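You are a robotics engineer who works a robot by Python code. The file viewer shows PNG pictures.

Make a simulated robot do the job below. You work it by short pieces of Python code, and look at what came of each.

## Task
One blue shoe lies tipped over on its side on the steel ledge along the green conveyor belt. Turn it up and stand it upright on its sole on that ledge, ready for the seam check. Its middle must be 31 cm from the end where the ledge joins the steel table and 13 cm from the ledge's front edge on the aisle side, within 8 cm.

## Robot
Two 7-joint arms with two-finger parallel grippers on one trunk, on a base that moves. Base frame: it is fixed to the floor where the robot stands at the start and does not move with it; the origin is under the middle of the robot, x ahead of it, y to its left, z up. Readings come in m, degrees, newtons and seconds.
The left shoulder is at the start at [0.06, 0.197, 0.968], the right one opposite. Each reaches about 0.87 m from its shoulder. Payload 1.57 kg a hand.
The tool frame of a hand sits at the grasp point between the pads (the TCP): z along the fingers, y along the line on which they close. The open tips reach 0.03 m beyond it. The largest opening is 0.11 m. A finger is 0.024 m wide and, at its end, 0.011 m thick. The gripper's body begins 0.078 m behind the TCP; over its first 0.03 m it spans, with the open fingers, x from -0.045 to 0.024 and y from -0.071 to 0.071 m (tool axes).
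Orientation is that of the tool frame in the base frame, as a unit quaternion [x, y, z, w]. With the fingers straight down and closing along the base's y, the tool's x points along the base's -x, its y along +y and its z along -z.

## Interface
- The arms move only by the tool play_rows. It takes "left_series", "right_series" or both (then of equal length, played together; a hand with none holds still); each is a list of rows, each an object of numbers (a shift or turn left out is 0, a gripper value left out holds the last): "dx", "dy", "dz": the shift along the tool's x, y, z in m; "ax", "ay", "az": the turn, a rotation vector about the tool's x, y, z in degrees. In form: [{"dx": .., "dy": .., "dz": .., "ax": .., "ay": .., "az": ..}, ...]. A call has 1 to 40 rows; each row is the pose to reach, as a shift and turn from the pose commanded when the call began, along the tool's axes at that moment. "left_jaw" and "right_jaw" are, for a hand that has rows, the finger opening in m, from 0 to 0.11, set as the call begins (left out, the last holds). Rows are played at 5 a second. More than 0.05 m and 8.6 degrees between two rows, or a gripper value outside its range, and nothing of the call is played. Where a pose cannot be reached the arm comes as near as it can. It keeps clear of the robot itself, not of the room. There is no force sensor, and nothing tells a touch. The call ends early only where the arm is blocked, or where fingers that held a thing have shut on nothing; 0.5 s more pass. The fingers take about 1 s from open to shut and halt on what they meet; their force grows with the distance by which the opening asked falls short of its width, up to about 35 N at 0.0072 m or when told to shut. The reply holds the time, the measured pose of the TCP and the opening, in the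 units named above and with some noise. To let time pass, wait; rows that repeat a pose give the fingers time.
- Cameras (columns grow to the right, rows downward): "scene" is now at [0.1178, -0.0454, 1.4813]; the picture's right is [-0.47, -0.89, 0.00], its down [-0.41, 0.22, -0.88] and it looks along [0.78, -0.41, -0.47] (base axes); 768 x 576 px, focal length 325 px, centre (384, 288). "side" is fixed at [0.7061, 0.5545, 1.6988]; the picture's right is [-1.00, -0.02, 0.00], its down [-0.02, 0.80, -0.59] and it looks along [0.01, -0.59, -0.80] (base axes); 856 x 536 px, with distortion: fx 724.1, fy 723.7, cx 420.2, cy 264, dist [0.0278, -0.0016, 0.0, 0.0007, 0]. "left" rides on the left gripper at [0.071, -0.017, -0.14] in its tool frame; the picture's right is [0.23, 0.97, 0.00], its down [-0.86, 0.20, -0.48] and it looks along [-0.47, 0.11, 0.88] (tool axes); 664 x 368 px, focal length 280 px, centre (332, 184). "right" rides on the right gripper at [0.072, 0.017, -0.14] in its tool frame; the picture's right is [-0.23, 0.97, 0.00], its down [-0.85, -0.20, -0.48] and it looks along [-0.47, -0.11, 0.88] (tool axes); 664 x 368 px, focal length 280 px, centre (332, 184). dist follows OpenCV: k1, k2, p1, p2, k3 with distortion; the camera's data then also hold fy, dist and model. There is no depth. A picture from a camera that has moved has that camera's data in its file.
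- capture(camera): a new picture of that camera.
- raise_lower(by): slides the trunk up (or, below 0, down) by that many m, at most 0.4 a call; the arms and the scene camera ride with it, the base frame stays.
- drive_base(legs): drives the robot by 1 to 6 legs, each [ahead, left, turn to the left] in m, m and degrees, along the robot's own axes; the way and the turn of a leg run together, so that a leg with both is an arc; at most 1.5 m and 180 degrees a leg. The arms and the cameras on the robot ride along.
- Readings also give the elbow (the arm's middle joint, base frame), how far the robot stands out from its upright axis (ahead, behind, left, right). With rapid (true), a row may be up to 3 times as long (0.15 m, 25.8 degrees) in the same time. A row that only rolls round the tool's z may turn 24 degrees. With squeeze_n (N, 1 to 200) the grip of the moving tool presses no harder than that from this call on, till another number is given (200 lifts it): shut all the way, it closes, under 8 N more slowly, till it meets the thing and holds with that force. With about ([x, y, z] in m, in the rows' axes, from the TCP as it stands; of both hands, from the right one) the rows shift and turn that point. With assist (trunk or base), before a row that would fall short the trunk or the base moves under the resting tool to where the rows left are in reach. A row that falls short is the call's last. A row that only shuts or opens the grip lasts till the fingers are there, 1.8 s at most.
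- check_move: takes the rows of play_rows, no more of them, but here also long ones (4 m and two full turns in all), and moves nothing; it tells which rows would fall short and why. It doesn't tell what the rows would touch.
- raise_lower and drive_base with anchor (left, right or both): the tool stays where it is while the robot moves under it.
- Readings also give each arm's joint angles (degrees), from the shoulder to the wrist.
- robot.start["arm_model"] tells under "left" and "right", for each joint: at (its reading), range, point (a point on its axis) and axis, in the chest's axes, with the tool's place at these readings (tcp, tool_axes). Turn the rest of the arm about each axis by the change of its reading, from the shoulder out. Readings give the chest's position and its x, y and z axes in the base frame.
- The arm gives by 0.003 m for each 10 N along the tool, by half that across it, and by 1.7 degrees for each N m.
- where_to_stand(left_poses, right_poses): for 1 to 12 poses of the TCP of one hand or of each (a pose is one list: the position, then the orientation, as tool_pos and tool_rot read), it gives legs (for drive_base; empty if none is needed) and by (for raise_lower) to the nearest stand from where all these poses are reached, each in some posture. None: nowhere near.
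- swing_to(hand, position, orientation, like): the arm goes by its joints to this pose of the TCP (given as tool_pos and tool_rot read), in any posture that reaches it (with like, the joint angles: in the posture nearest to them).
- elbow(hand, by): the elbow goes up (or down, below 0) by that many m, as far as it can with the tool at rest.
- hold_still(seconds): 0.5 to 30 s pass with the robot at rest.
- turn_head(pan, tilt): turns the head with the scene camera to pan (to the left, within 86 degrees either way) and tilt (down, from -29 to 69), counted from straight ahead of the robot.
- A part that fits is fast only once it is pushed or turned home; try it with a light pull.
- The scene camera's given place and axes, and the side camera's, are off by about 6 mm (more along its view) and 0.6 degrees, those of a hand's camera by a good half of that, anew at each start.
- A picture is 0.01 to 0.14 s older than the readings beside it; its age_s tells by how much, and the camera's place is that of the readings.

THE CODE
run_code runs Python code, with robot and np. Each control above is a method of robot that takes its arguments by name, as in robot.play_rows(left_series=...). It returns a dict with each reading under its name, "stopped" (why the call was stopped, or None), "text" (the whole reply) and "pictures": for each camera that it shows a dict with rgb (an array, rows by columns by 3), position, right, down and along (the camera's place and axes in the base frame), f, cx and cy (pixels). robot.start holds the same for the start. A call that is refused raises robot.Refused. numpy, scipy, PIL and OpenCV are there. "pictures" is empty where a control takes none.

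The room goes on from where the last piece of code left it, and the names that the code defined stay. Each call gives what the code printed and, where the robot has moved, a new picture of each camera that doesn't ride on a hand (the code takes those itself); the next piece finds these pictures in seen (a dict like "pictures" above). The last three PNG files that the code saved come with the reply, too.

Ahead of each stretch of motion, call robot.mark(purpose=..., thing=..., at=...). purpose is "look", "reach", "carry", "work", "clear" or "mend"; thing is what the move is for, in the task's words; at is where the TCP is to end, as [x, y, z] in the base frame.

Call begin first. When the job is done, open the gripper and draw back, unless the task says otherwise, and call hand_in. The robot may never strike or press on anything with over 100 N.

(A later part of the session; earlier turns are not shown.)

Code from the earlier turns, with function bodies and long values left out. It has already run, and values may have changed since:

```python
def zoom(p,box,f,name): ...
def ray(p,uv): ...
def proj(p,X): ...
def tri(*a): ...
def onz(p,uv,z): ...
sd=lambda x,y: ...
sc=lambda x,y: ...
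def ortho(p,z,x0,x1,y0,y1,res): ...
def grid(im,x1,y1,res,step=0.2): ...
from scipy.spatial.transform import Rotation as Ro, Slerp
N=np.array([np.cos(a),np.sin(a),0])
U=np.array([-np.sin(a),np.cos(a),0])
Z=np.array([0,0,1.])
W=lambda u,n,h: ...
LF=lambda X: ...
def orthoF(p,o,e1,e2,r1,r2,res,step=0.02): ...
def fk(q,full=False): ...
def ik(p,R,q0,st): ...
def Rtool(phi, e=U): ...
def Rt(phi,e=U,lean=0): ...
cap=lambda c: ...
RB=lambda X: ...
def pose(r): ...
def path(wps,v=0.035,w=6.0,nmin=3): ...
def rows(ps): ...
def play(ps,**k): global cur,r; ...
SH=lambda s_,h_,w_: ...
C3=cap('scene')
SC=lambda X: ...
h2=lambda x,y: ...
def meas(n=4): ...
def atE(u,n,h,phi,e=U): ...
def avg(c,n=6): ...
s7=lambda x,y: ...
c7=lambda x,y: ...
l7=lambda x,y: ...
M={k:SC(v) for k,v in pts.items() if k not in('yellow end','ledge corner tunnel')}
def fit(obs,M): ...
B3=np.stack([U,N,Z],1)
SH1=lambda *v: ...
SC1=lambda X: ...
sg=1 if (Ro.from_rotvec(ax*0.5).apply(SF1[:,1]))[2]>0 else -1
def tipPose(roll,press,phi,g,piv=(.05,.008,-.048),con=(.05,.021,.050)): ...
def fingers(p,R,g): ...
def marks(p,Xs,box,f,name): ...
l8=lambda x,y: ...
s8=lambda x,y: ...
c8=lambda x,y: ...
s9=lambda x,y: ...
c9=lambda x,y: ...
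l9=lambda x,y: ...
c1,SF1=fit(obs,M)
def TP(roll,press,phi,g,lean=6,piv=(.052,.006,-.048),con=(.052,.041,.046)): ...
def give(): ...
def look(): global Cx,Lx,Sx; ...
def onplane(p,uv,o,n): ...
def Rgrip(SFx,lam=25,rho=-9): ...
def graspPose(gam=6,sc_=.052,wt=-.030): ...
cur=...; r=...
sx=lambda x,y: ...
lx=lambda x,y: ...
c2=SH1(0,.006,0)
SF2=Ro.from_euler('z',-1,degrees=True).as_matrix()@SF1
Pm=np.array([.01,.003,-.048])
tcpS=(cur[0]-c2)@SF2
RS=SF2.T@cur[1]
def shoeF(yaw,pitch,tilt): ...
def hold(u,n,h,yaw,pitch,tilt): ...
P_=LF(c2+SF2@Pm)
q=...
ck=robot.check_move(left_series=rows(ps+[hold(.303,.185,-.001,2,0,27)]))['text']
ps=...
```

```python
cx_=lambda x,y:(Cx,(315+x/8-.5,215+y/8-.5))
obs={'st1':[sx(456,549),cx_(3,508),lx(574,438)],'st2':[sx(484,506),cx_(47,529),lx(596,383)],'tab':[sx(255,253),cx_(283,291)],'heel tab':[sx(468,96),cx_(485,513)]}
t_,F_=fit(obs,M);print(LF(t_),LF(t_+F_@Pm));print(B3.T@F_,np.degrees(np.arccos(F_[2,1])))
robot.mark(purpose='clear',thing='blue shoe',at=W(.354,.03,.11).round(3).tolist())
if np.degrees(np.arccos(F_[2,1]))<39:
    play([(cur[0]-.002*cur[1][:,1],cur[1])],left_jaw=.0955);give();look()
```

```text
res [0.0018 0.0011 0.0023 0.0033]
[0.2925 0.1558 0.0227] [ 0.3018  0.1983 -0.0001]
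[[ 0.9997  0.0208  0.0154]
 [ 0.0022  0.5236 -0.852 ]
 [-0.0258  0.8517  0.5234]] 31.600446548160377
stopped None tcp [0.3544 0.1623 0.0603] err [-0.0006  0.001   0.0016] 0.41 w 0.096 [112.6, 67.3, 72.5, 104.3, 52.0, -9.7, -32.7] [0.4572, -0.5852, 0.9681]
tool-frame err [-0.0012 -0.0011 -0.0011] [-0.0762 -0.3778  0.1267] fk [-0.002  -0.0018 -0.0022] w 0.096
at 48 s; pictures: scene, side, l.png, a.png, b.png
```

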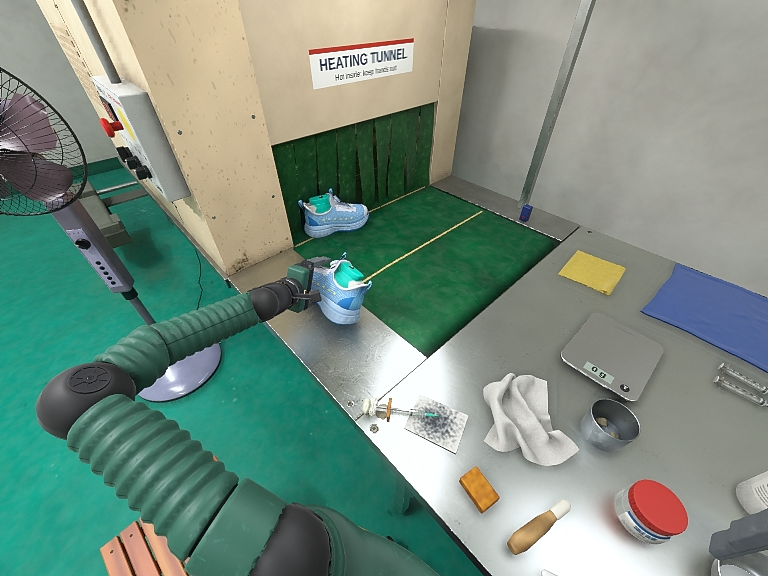

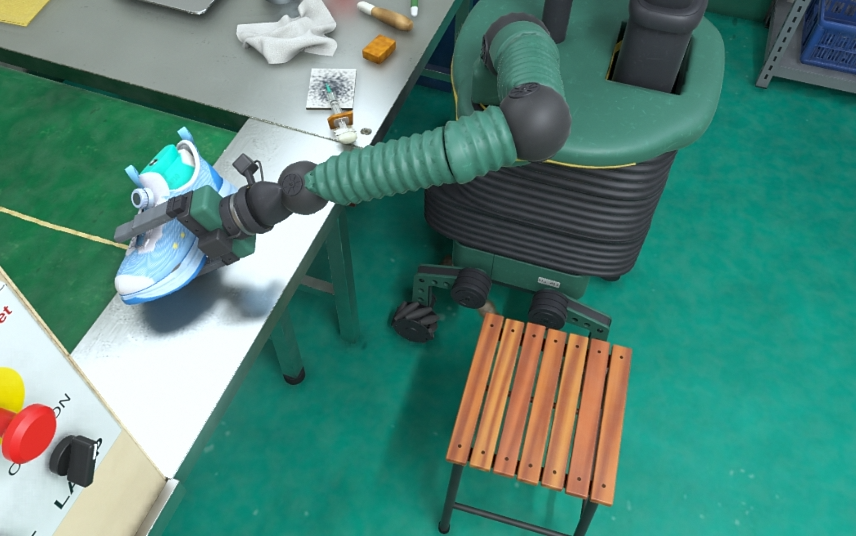

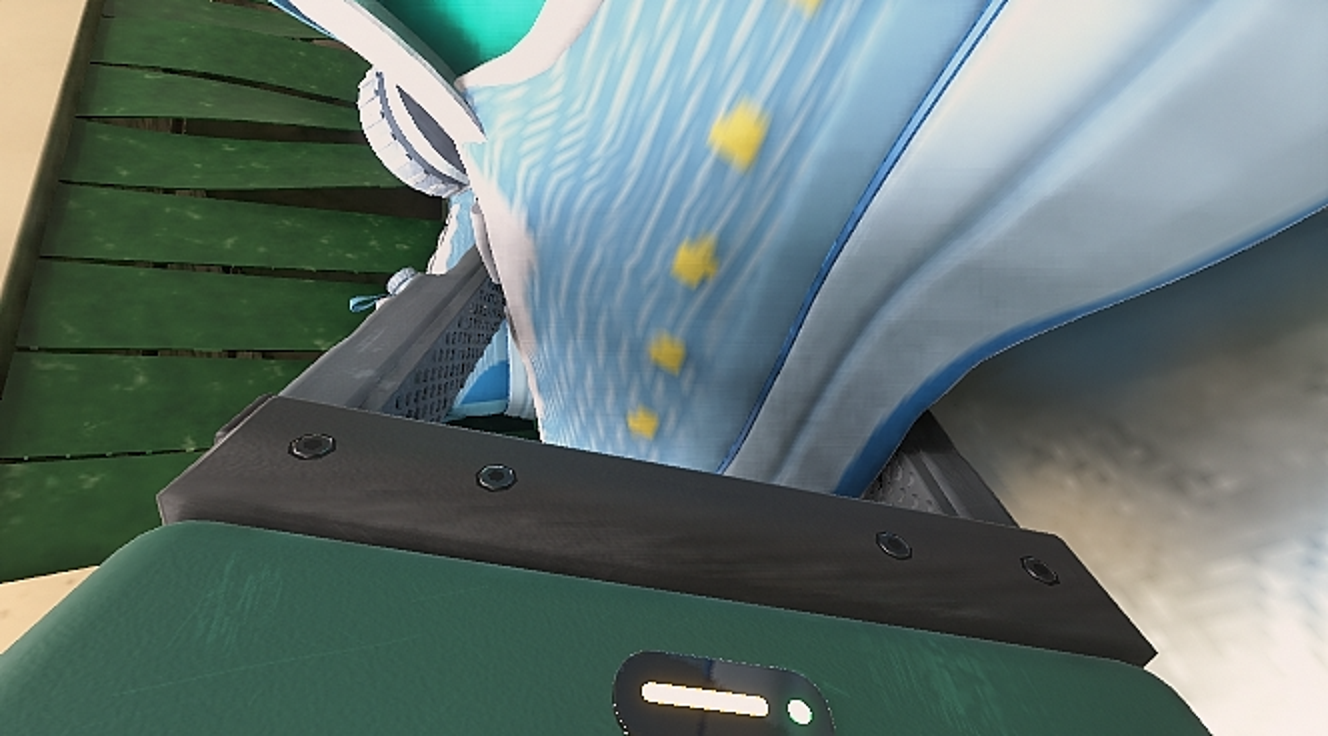

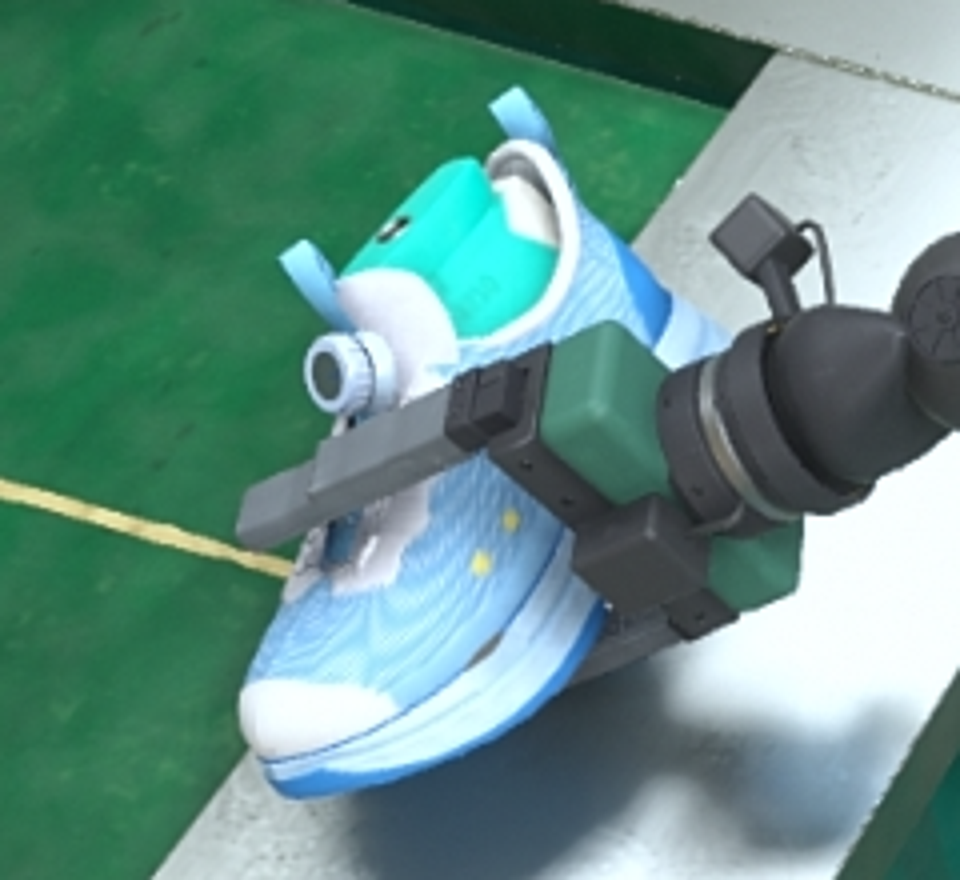

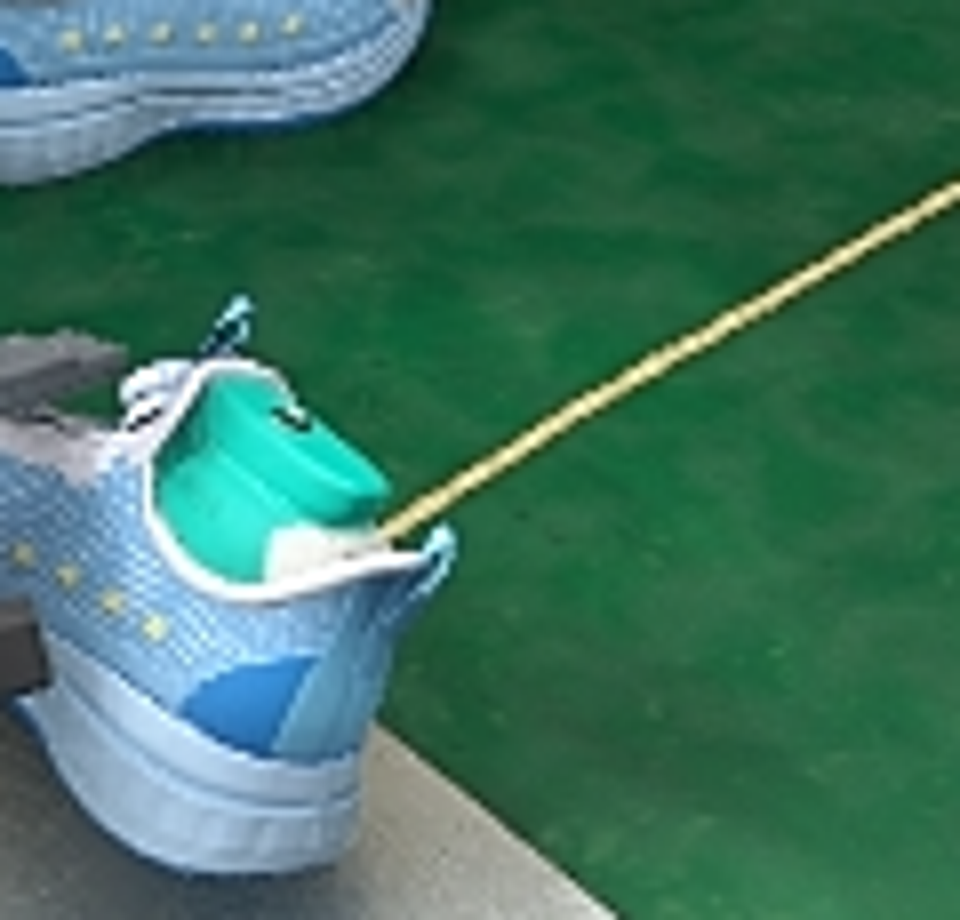

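```python
tip0=cur[0]+cur[1]@np.array([.012,.048,.03]);R0=cur[1].copy()
def out(d,tilt,up=0.):
    R=Ro.from_rotvec(-sg*U*np.radians(tilt)).as_matrix()@R0
    return tip0-d*N+.2*d*U+up*Z-R@np.array([.012,.055,.03]),R
print(R0[:,2],out(0,10)[1][:,2],LF(fingers(*out(.04,10),.11)))
ps=[out(0,1),out(0,4),out(.001,7),out(.005,9),out(.012,10),out(.021,10),out(.031,10),out(.040,10)]
assert ps[-1][1][2,2]<R0[2,2]
robot.mark(purpose='clear',thing='blue shoe',at=out(.15,10,.05)[0].round(3).tolist())
play(ps,left_jaw=.11);give();look()
```

```text
[ 0.8889  0.1084 -0.4452] [ 0.8043  0.1377 -0.5781] [[ 0.3933  0.1854  0.0935]
 [ 0.3715  0.195   0.0906]
 [ 0.3774  0.1223  0.0048]
 [ 0.3556  0.132   0.0018]
 [ 0.3758  0.116  -0.0041]
 [ 0.354   0.1257 -0.007 ]]
stopped None tcp [0.3636 0.1377 0.0647] err [ 0.0008  0.0007 -0.0003] 0.28 w 0.1099 [99.9, 43.0, 47.3, 102.0, 65.6, 7.1, -28.0] [0.458, -0.5852, 0.9681]
tool-frame err [-0.0006 -0.0002  0.0009] [ 0.0797 -0.0098 -0.2694] fk [-0.0015 -0.0008 -0.0012] w 0.1099
at 50 s; pictures: scene, side, l.png, a.png, b.png
```

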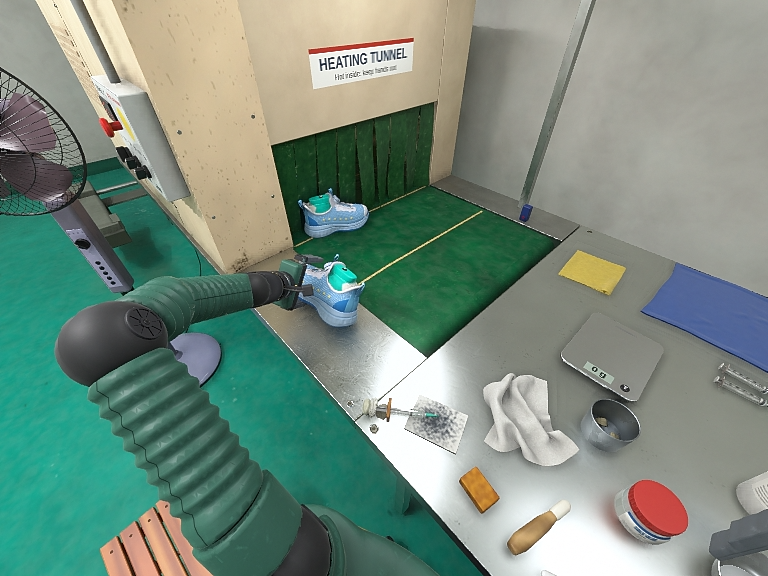

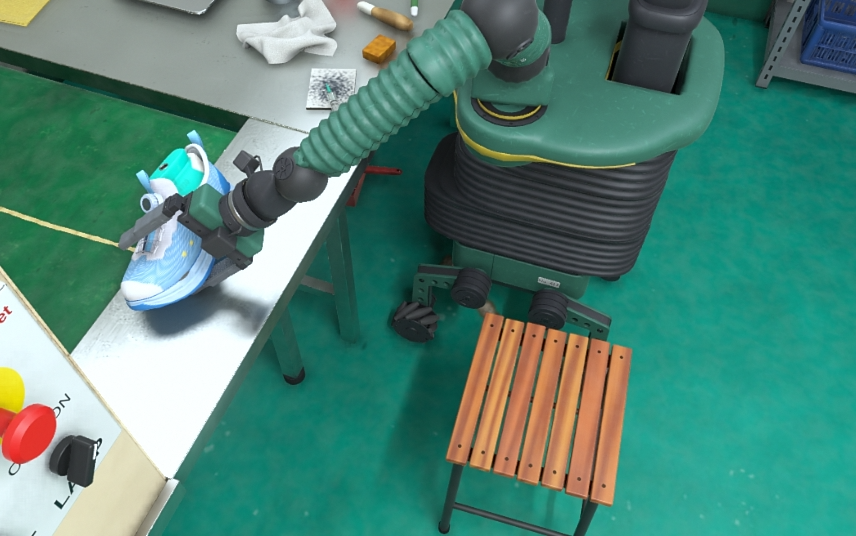

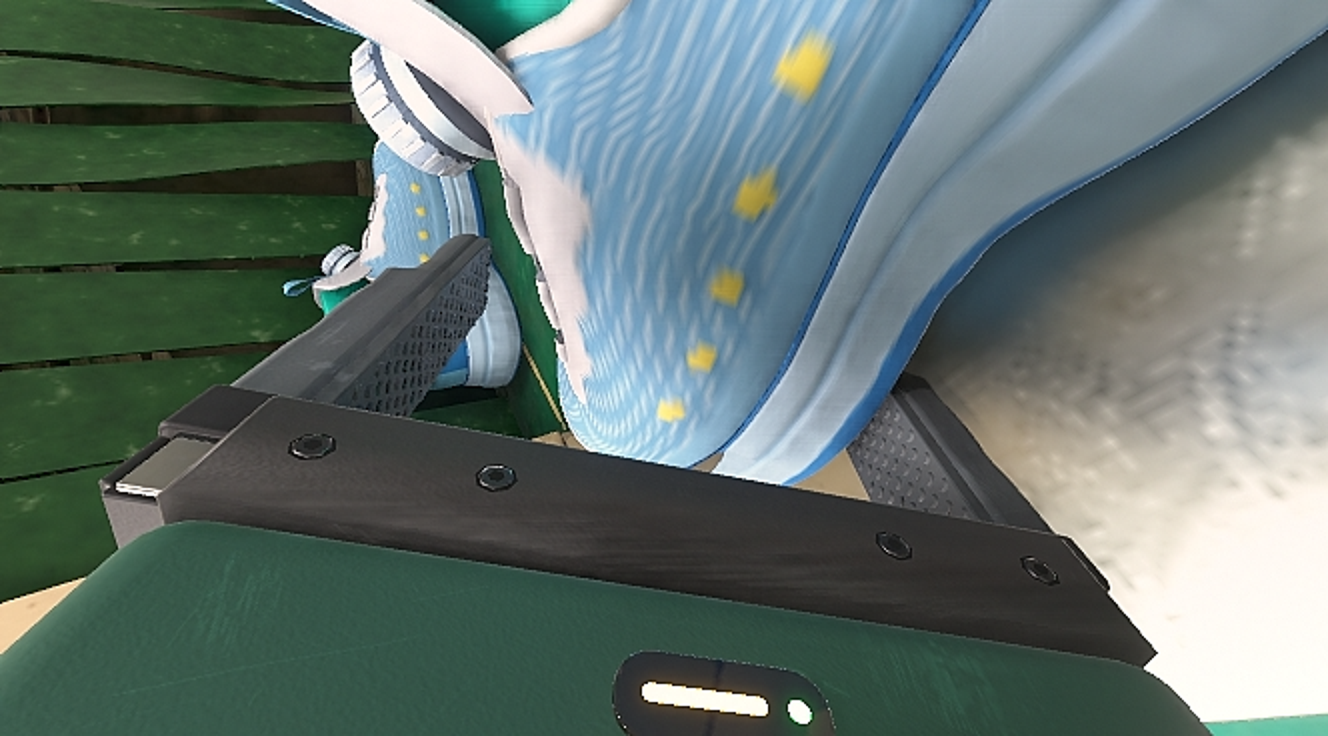

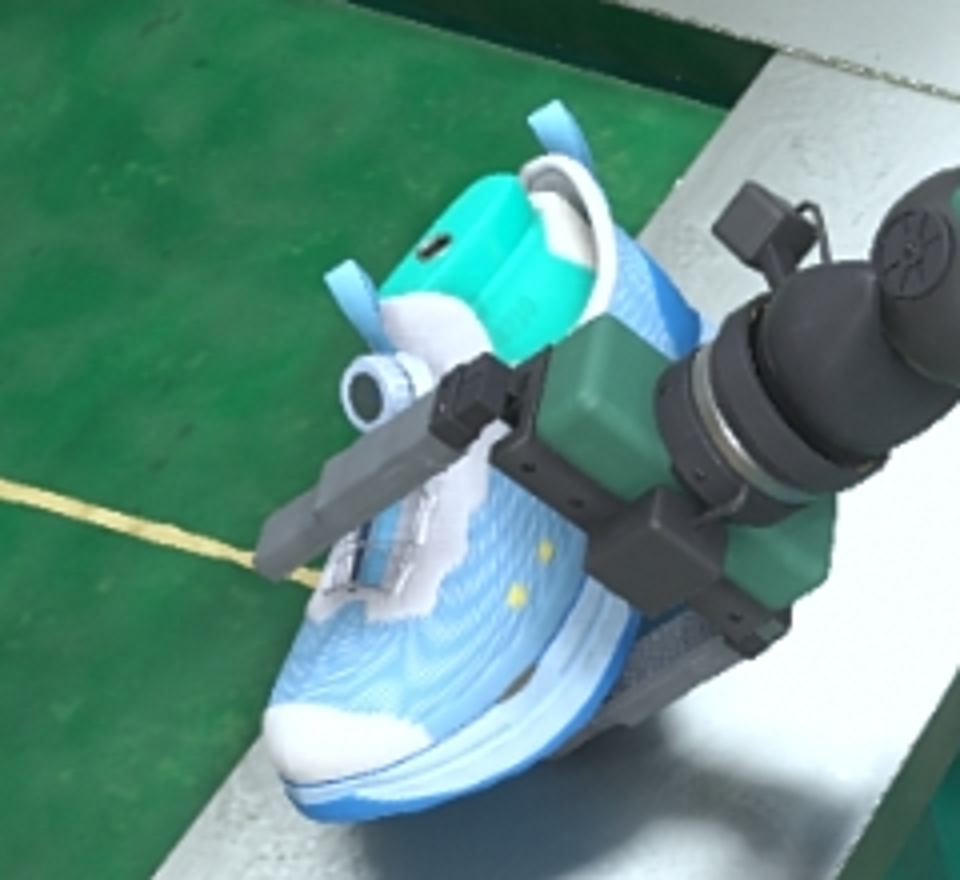

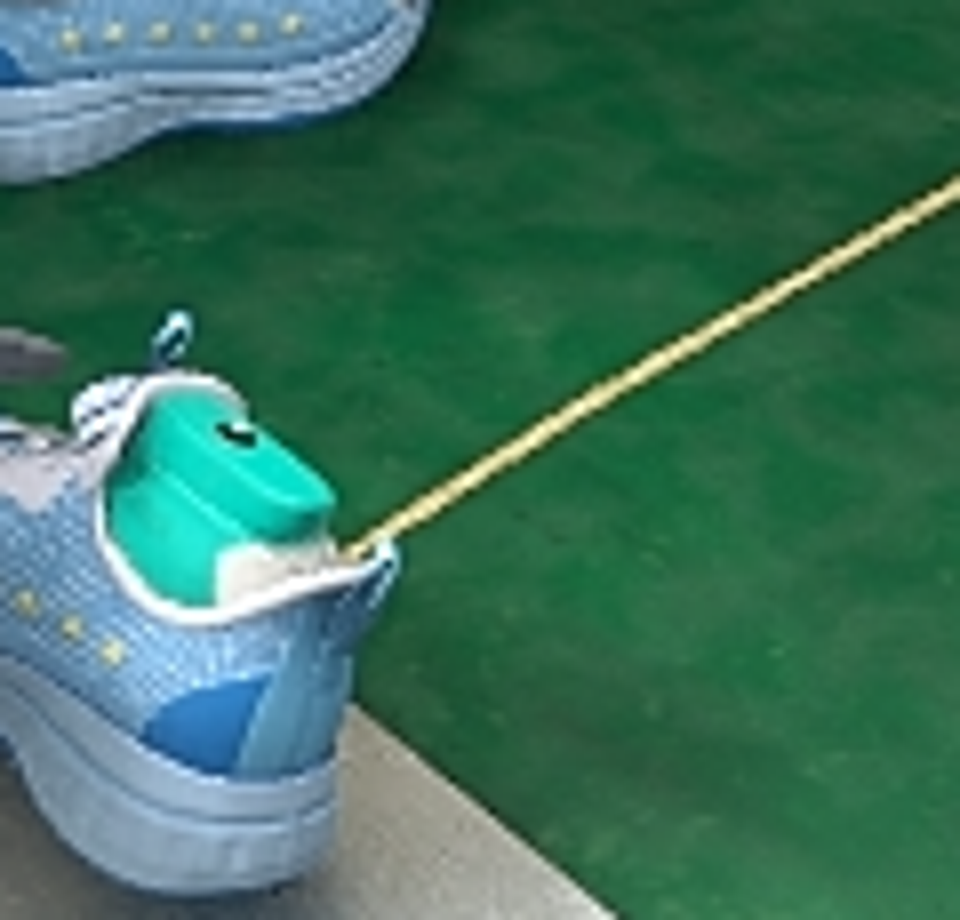

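```python
ps=[out(.046,10.5),out(.055,11),out(.065,12),out(.076,12),out(.087,12),out(.098,12,.001),out(.112,12,.005),out(.13,13,.018),out(.15,14,.04),out(.168,15,.065),out(.182,16,.087),out(.19,17,.10)]
ck=robot.check_move(left_series=rows(ps))['text'];print(ck)
if 'every row' in ck:
    robot.mark(purpose='clear',thing='blue shoe',at=ps[-1][0].round(3).tolist())
    play(ps);look()
    zoom(Cx,(270,230,390,345),8,'b.png');zoom(Sx,(85,115,325,335),4,'a.png')
```

```text
every row is in reach
stopped None tcp [ 0.3921 -0.007   0.1665] err [-0.0019  0.0001  0.0026] 0.17 w 0.1098 [101.2, 23.3, 25.2, 95.5, 44.9, 38.3, -4.0] [0.4572, -0.5854, 0.9681]
at 53 s; pictures: scene, side, l.png, b.png, a.png
```

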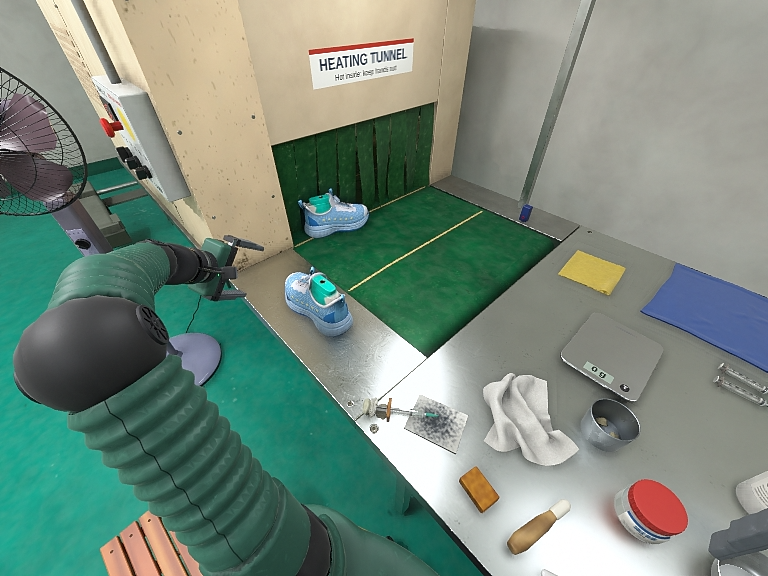

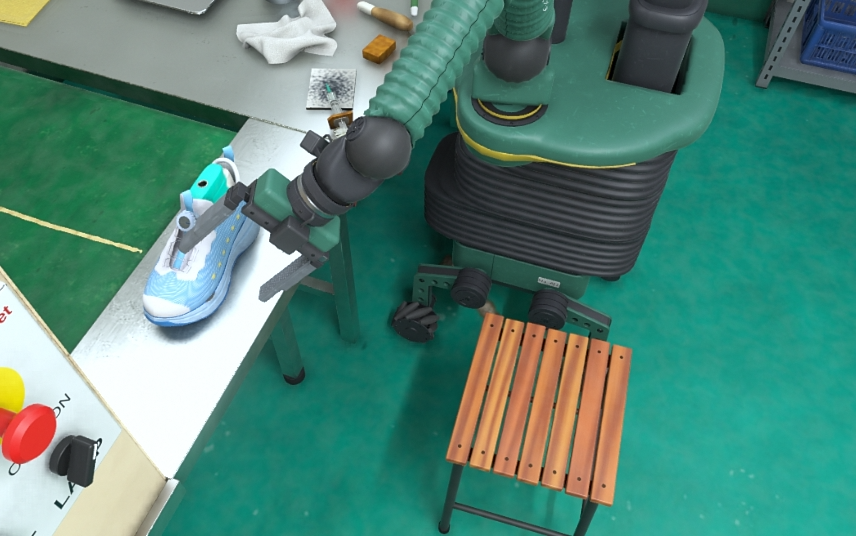

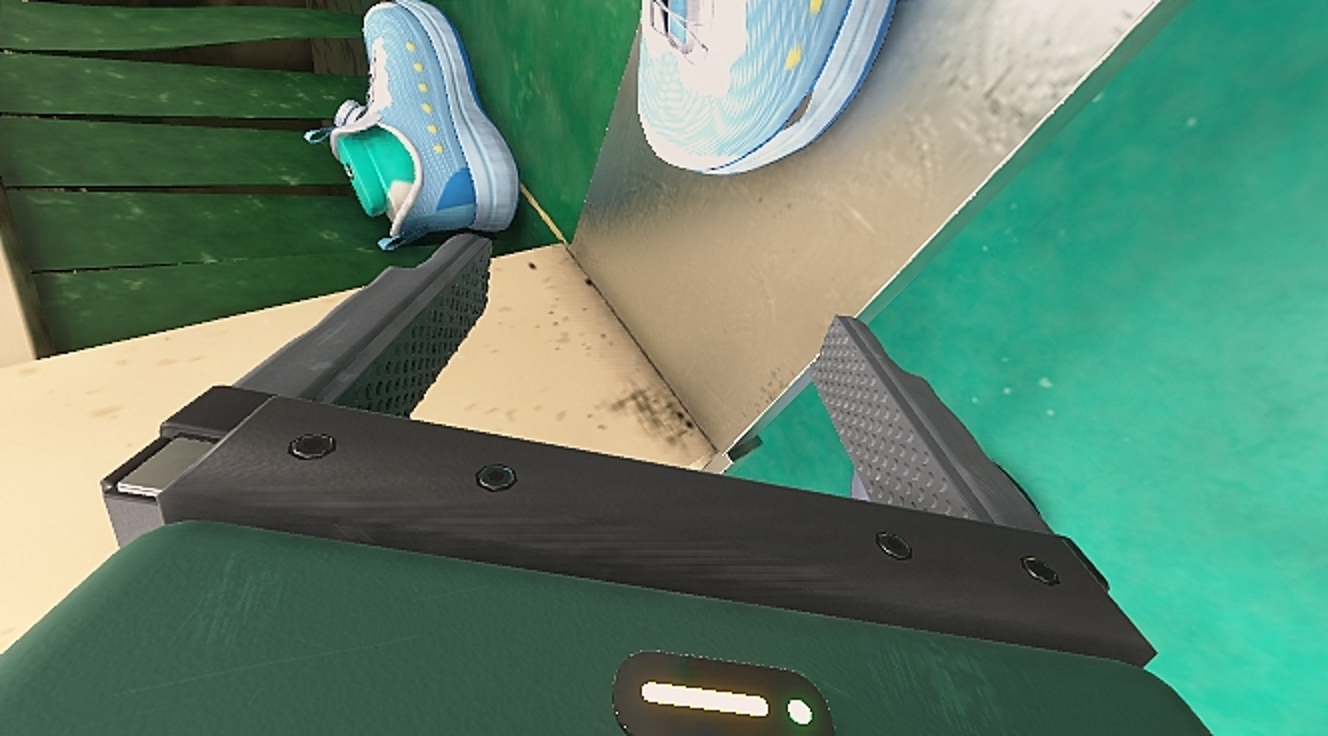

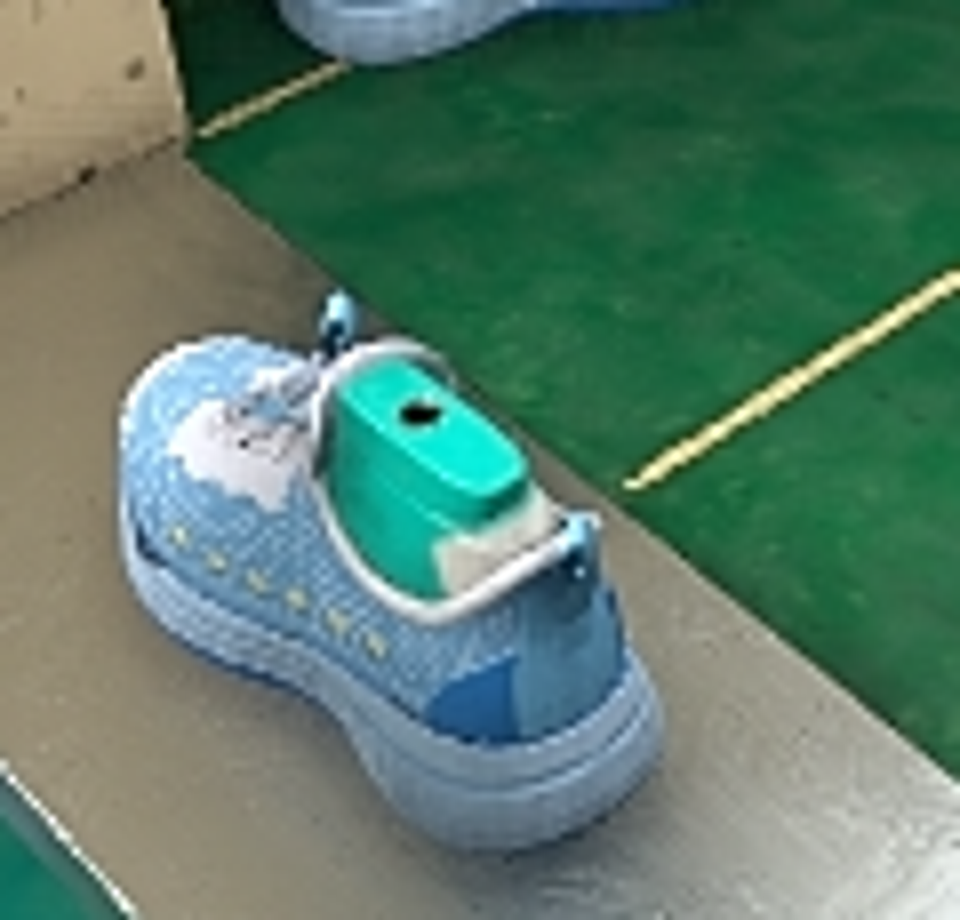

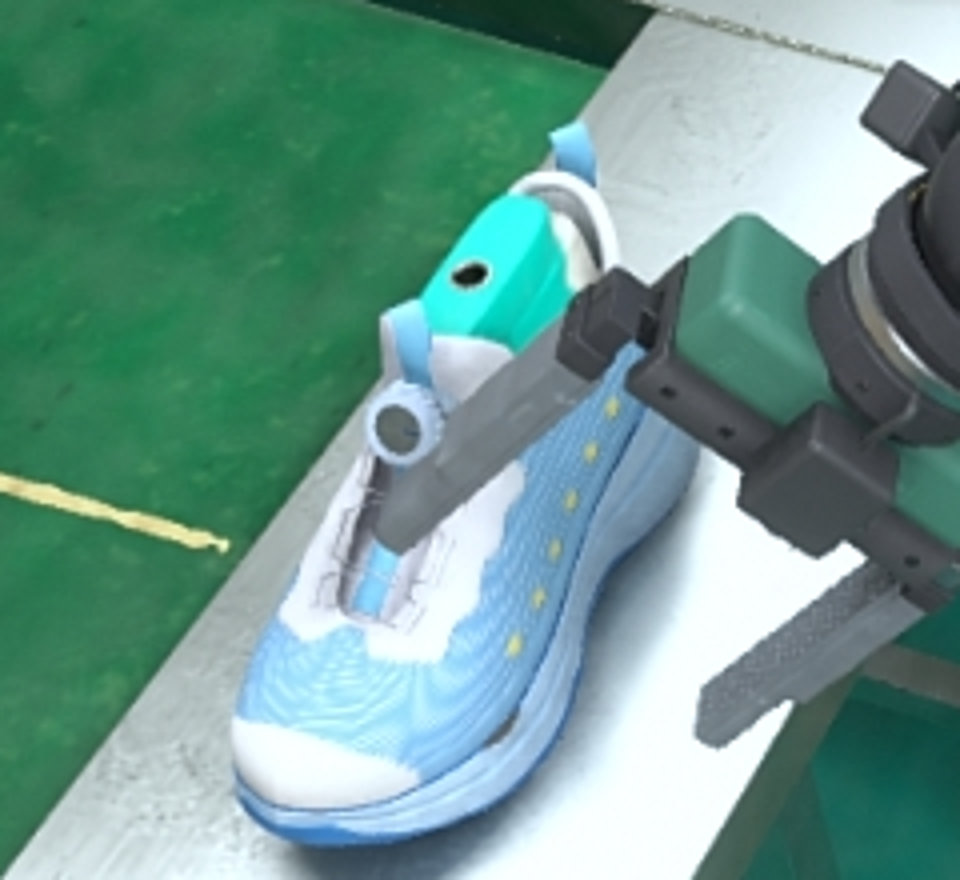

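```python
sf=lambda x,y:(Sx,(85+x/4-.5,115+y/4-.5));cf=lambda x,y:(Cx,(270+x/8-.5,230+y/8-.5))
obs={'st1':[sf(513,646),cf(179,536),lx(793,59)],'st2':[sf(537,597),cf(216,563)],'st3':[sf(555,549),cf(256,584)],'st4':[sf(571,500),cf(296,602)],'st5':[sf(591,452),cf(337,623)],'tab':[sf(403,308),cf(339,293)],'heel tab':[sf(567,127),cf(580,516)]}
t_,F_=fit(obs,M);print('middle',LF(t_+F_@np.array([.015,0,0])),'tilt',np.degrees(np.arccos(F_[2,1])))
print('other shoe',LF(onz(C3,(329,229),.80)),LF(onz(Cx,(316,238),.80)),r['t'])
```

```text
res [0.0011 0.0012 0.0013 0.0016 0.0024 0.0038 0.0012]
middle [0.3157 0.1245 0.0004] tilt 1.7933879321913022
other shoe [ 0.6314  0.3396 -0.007 ] [ 0.6282  0.3324 -0.007 ] 52.7
at 53 s; pictures: none, as the robot has not moved
```

Request:
hand_in()

```text
Handed in.
```

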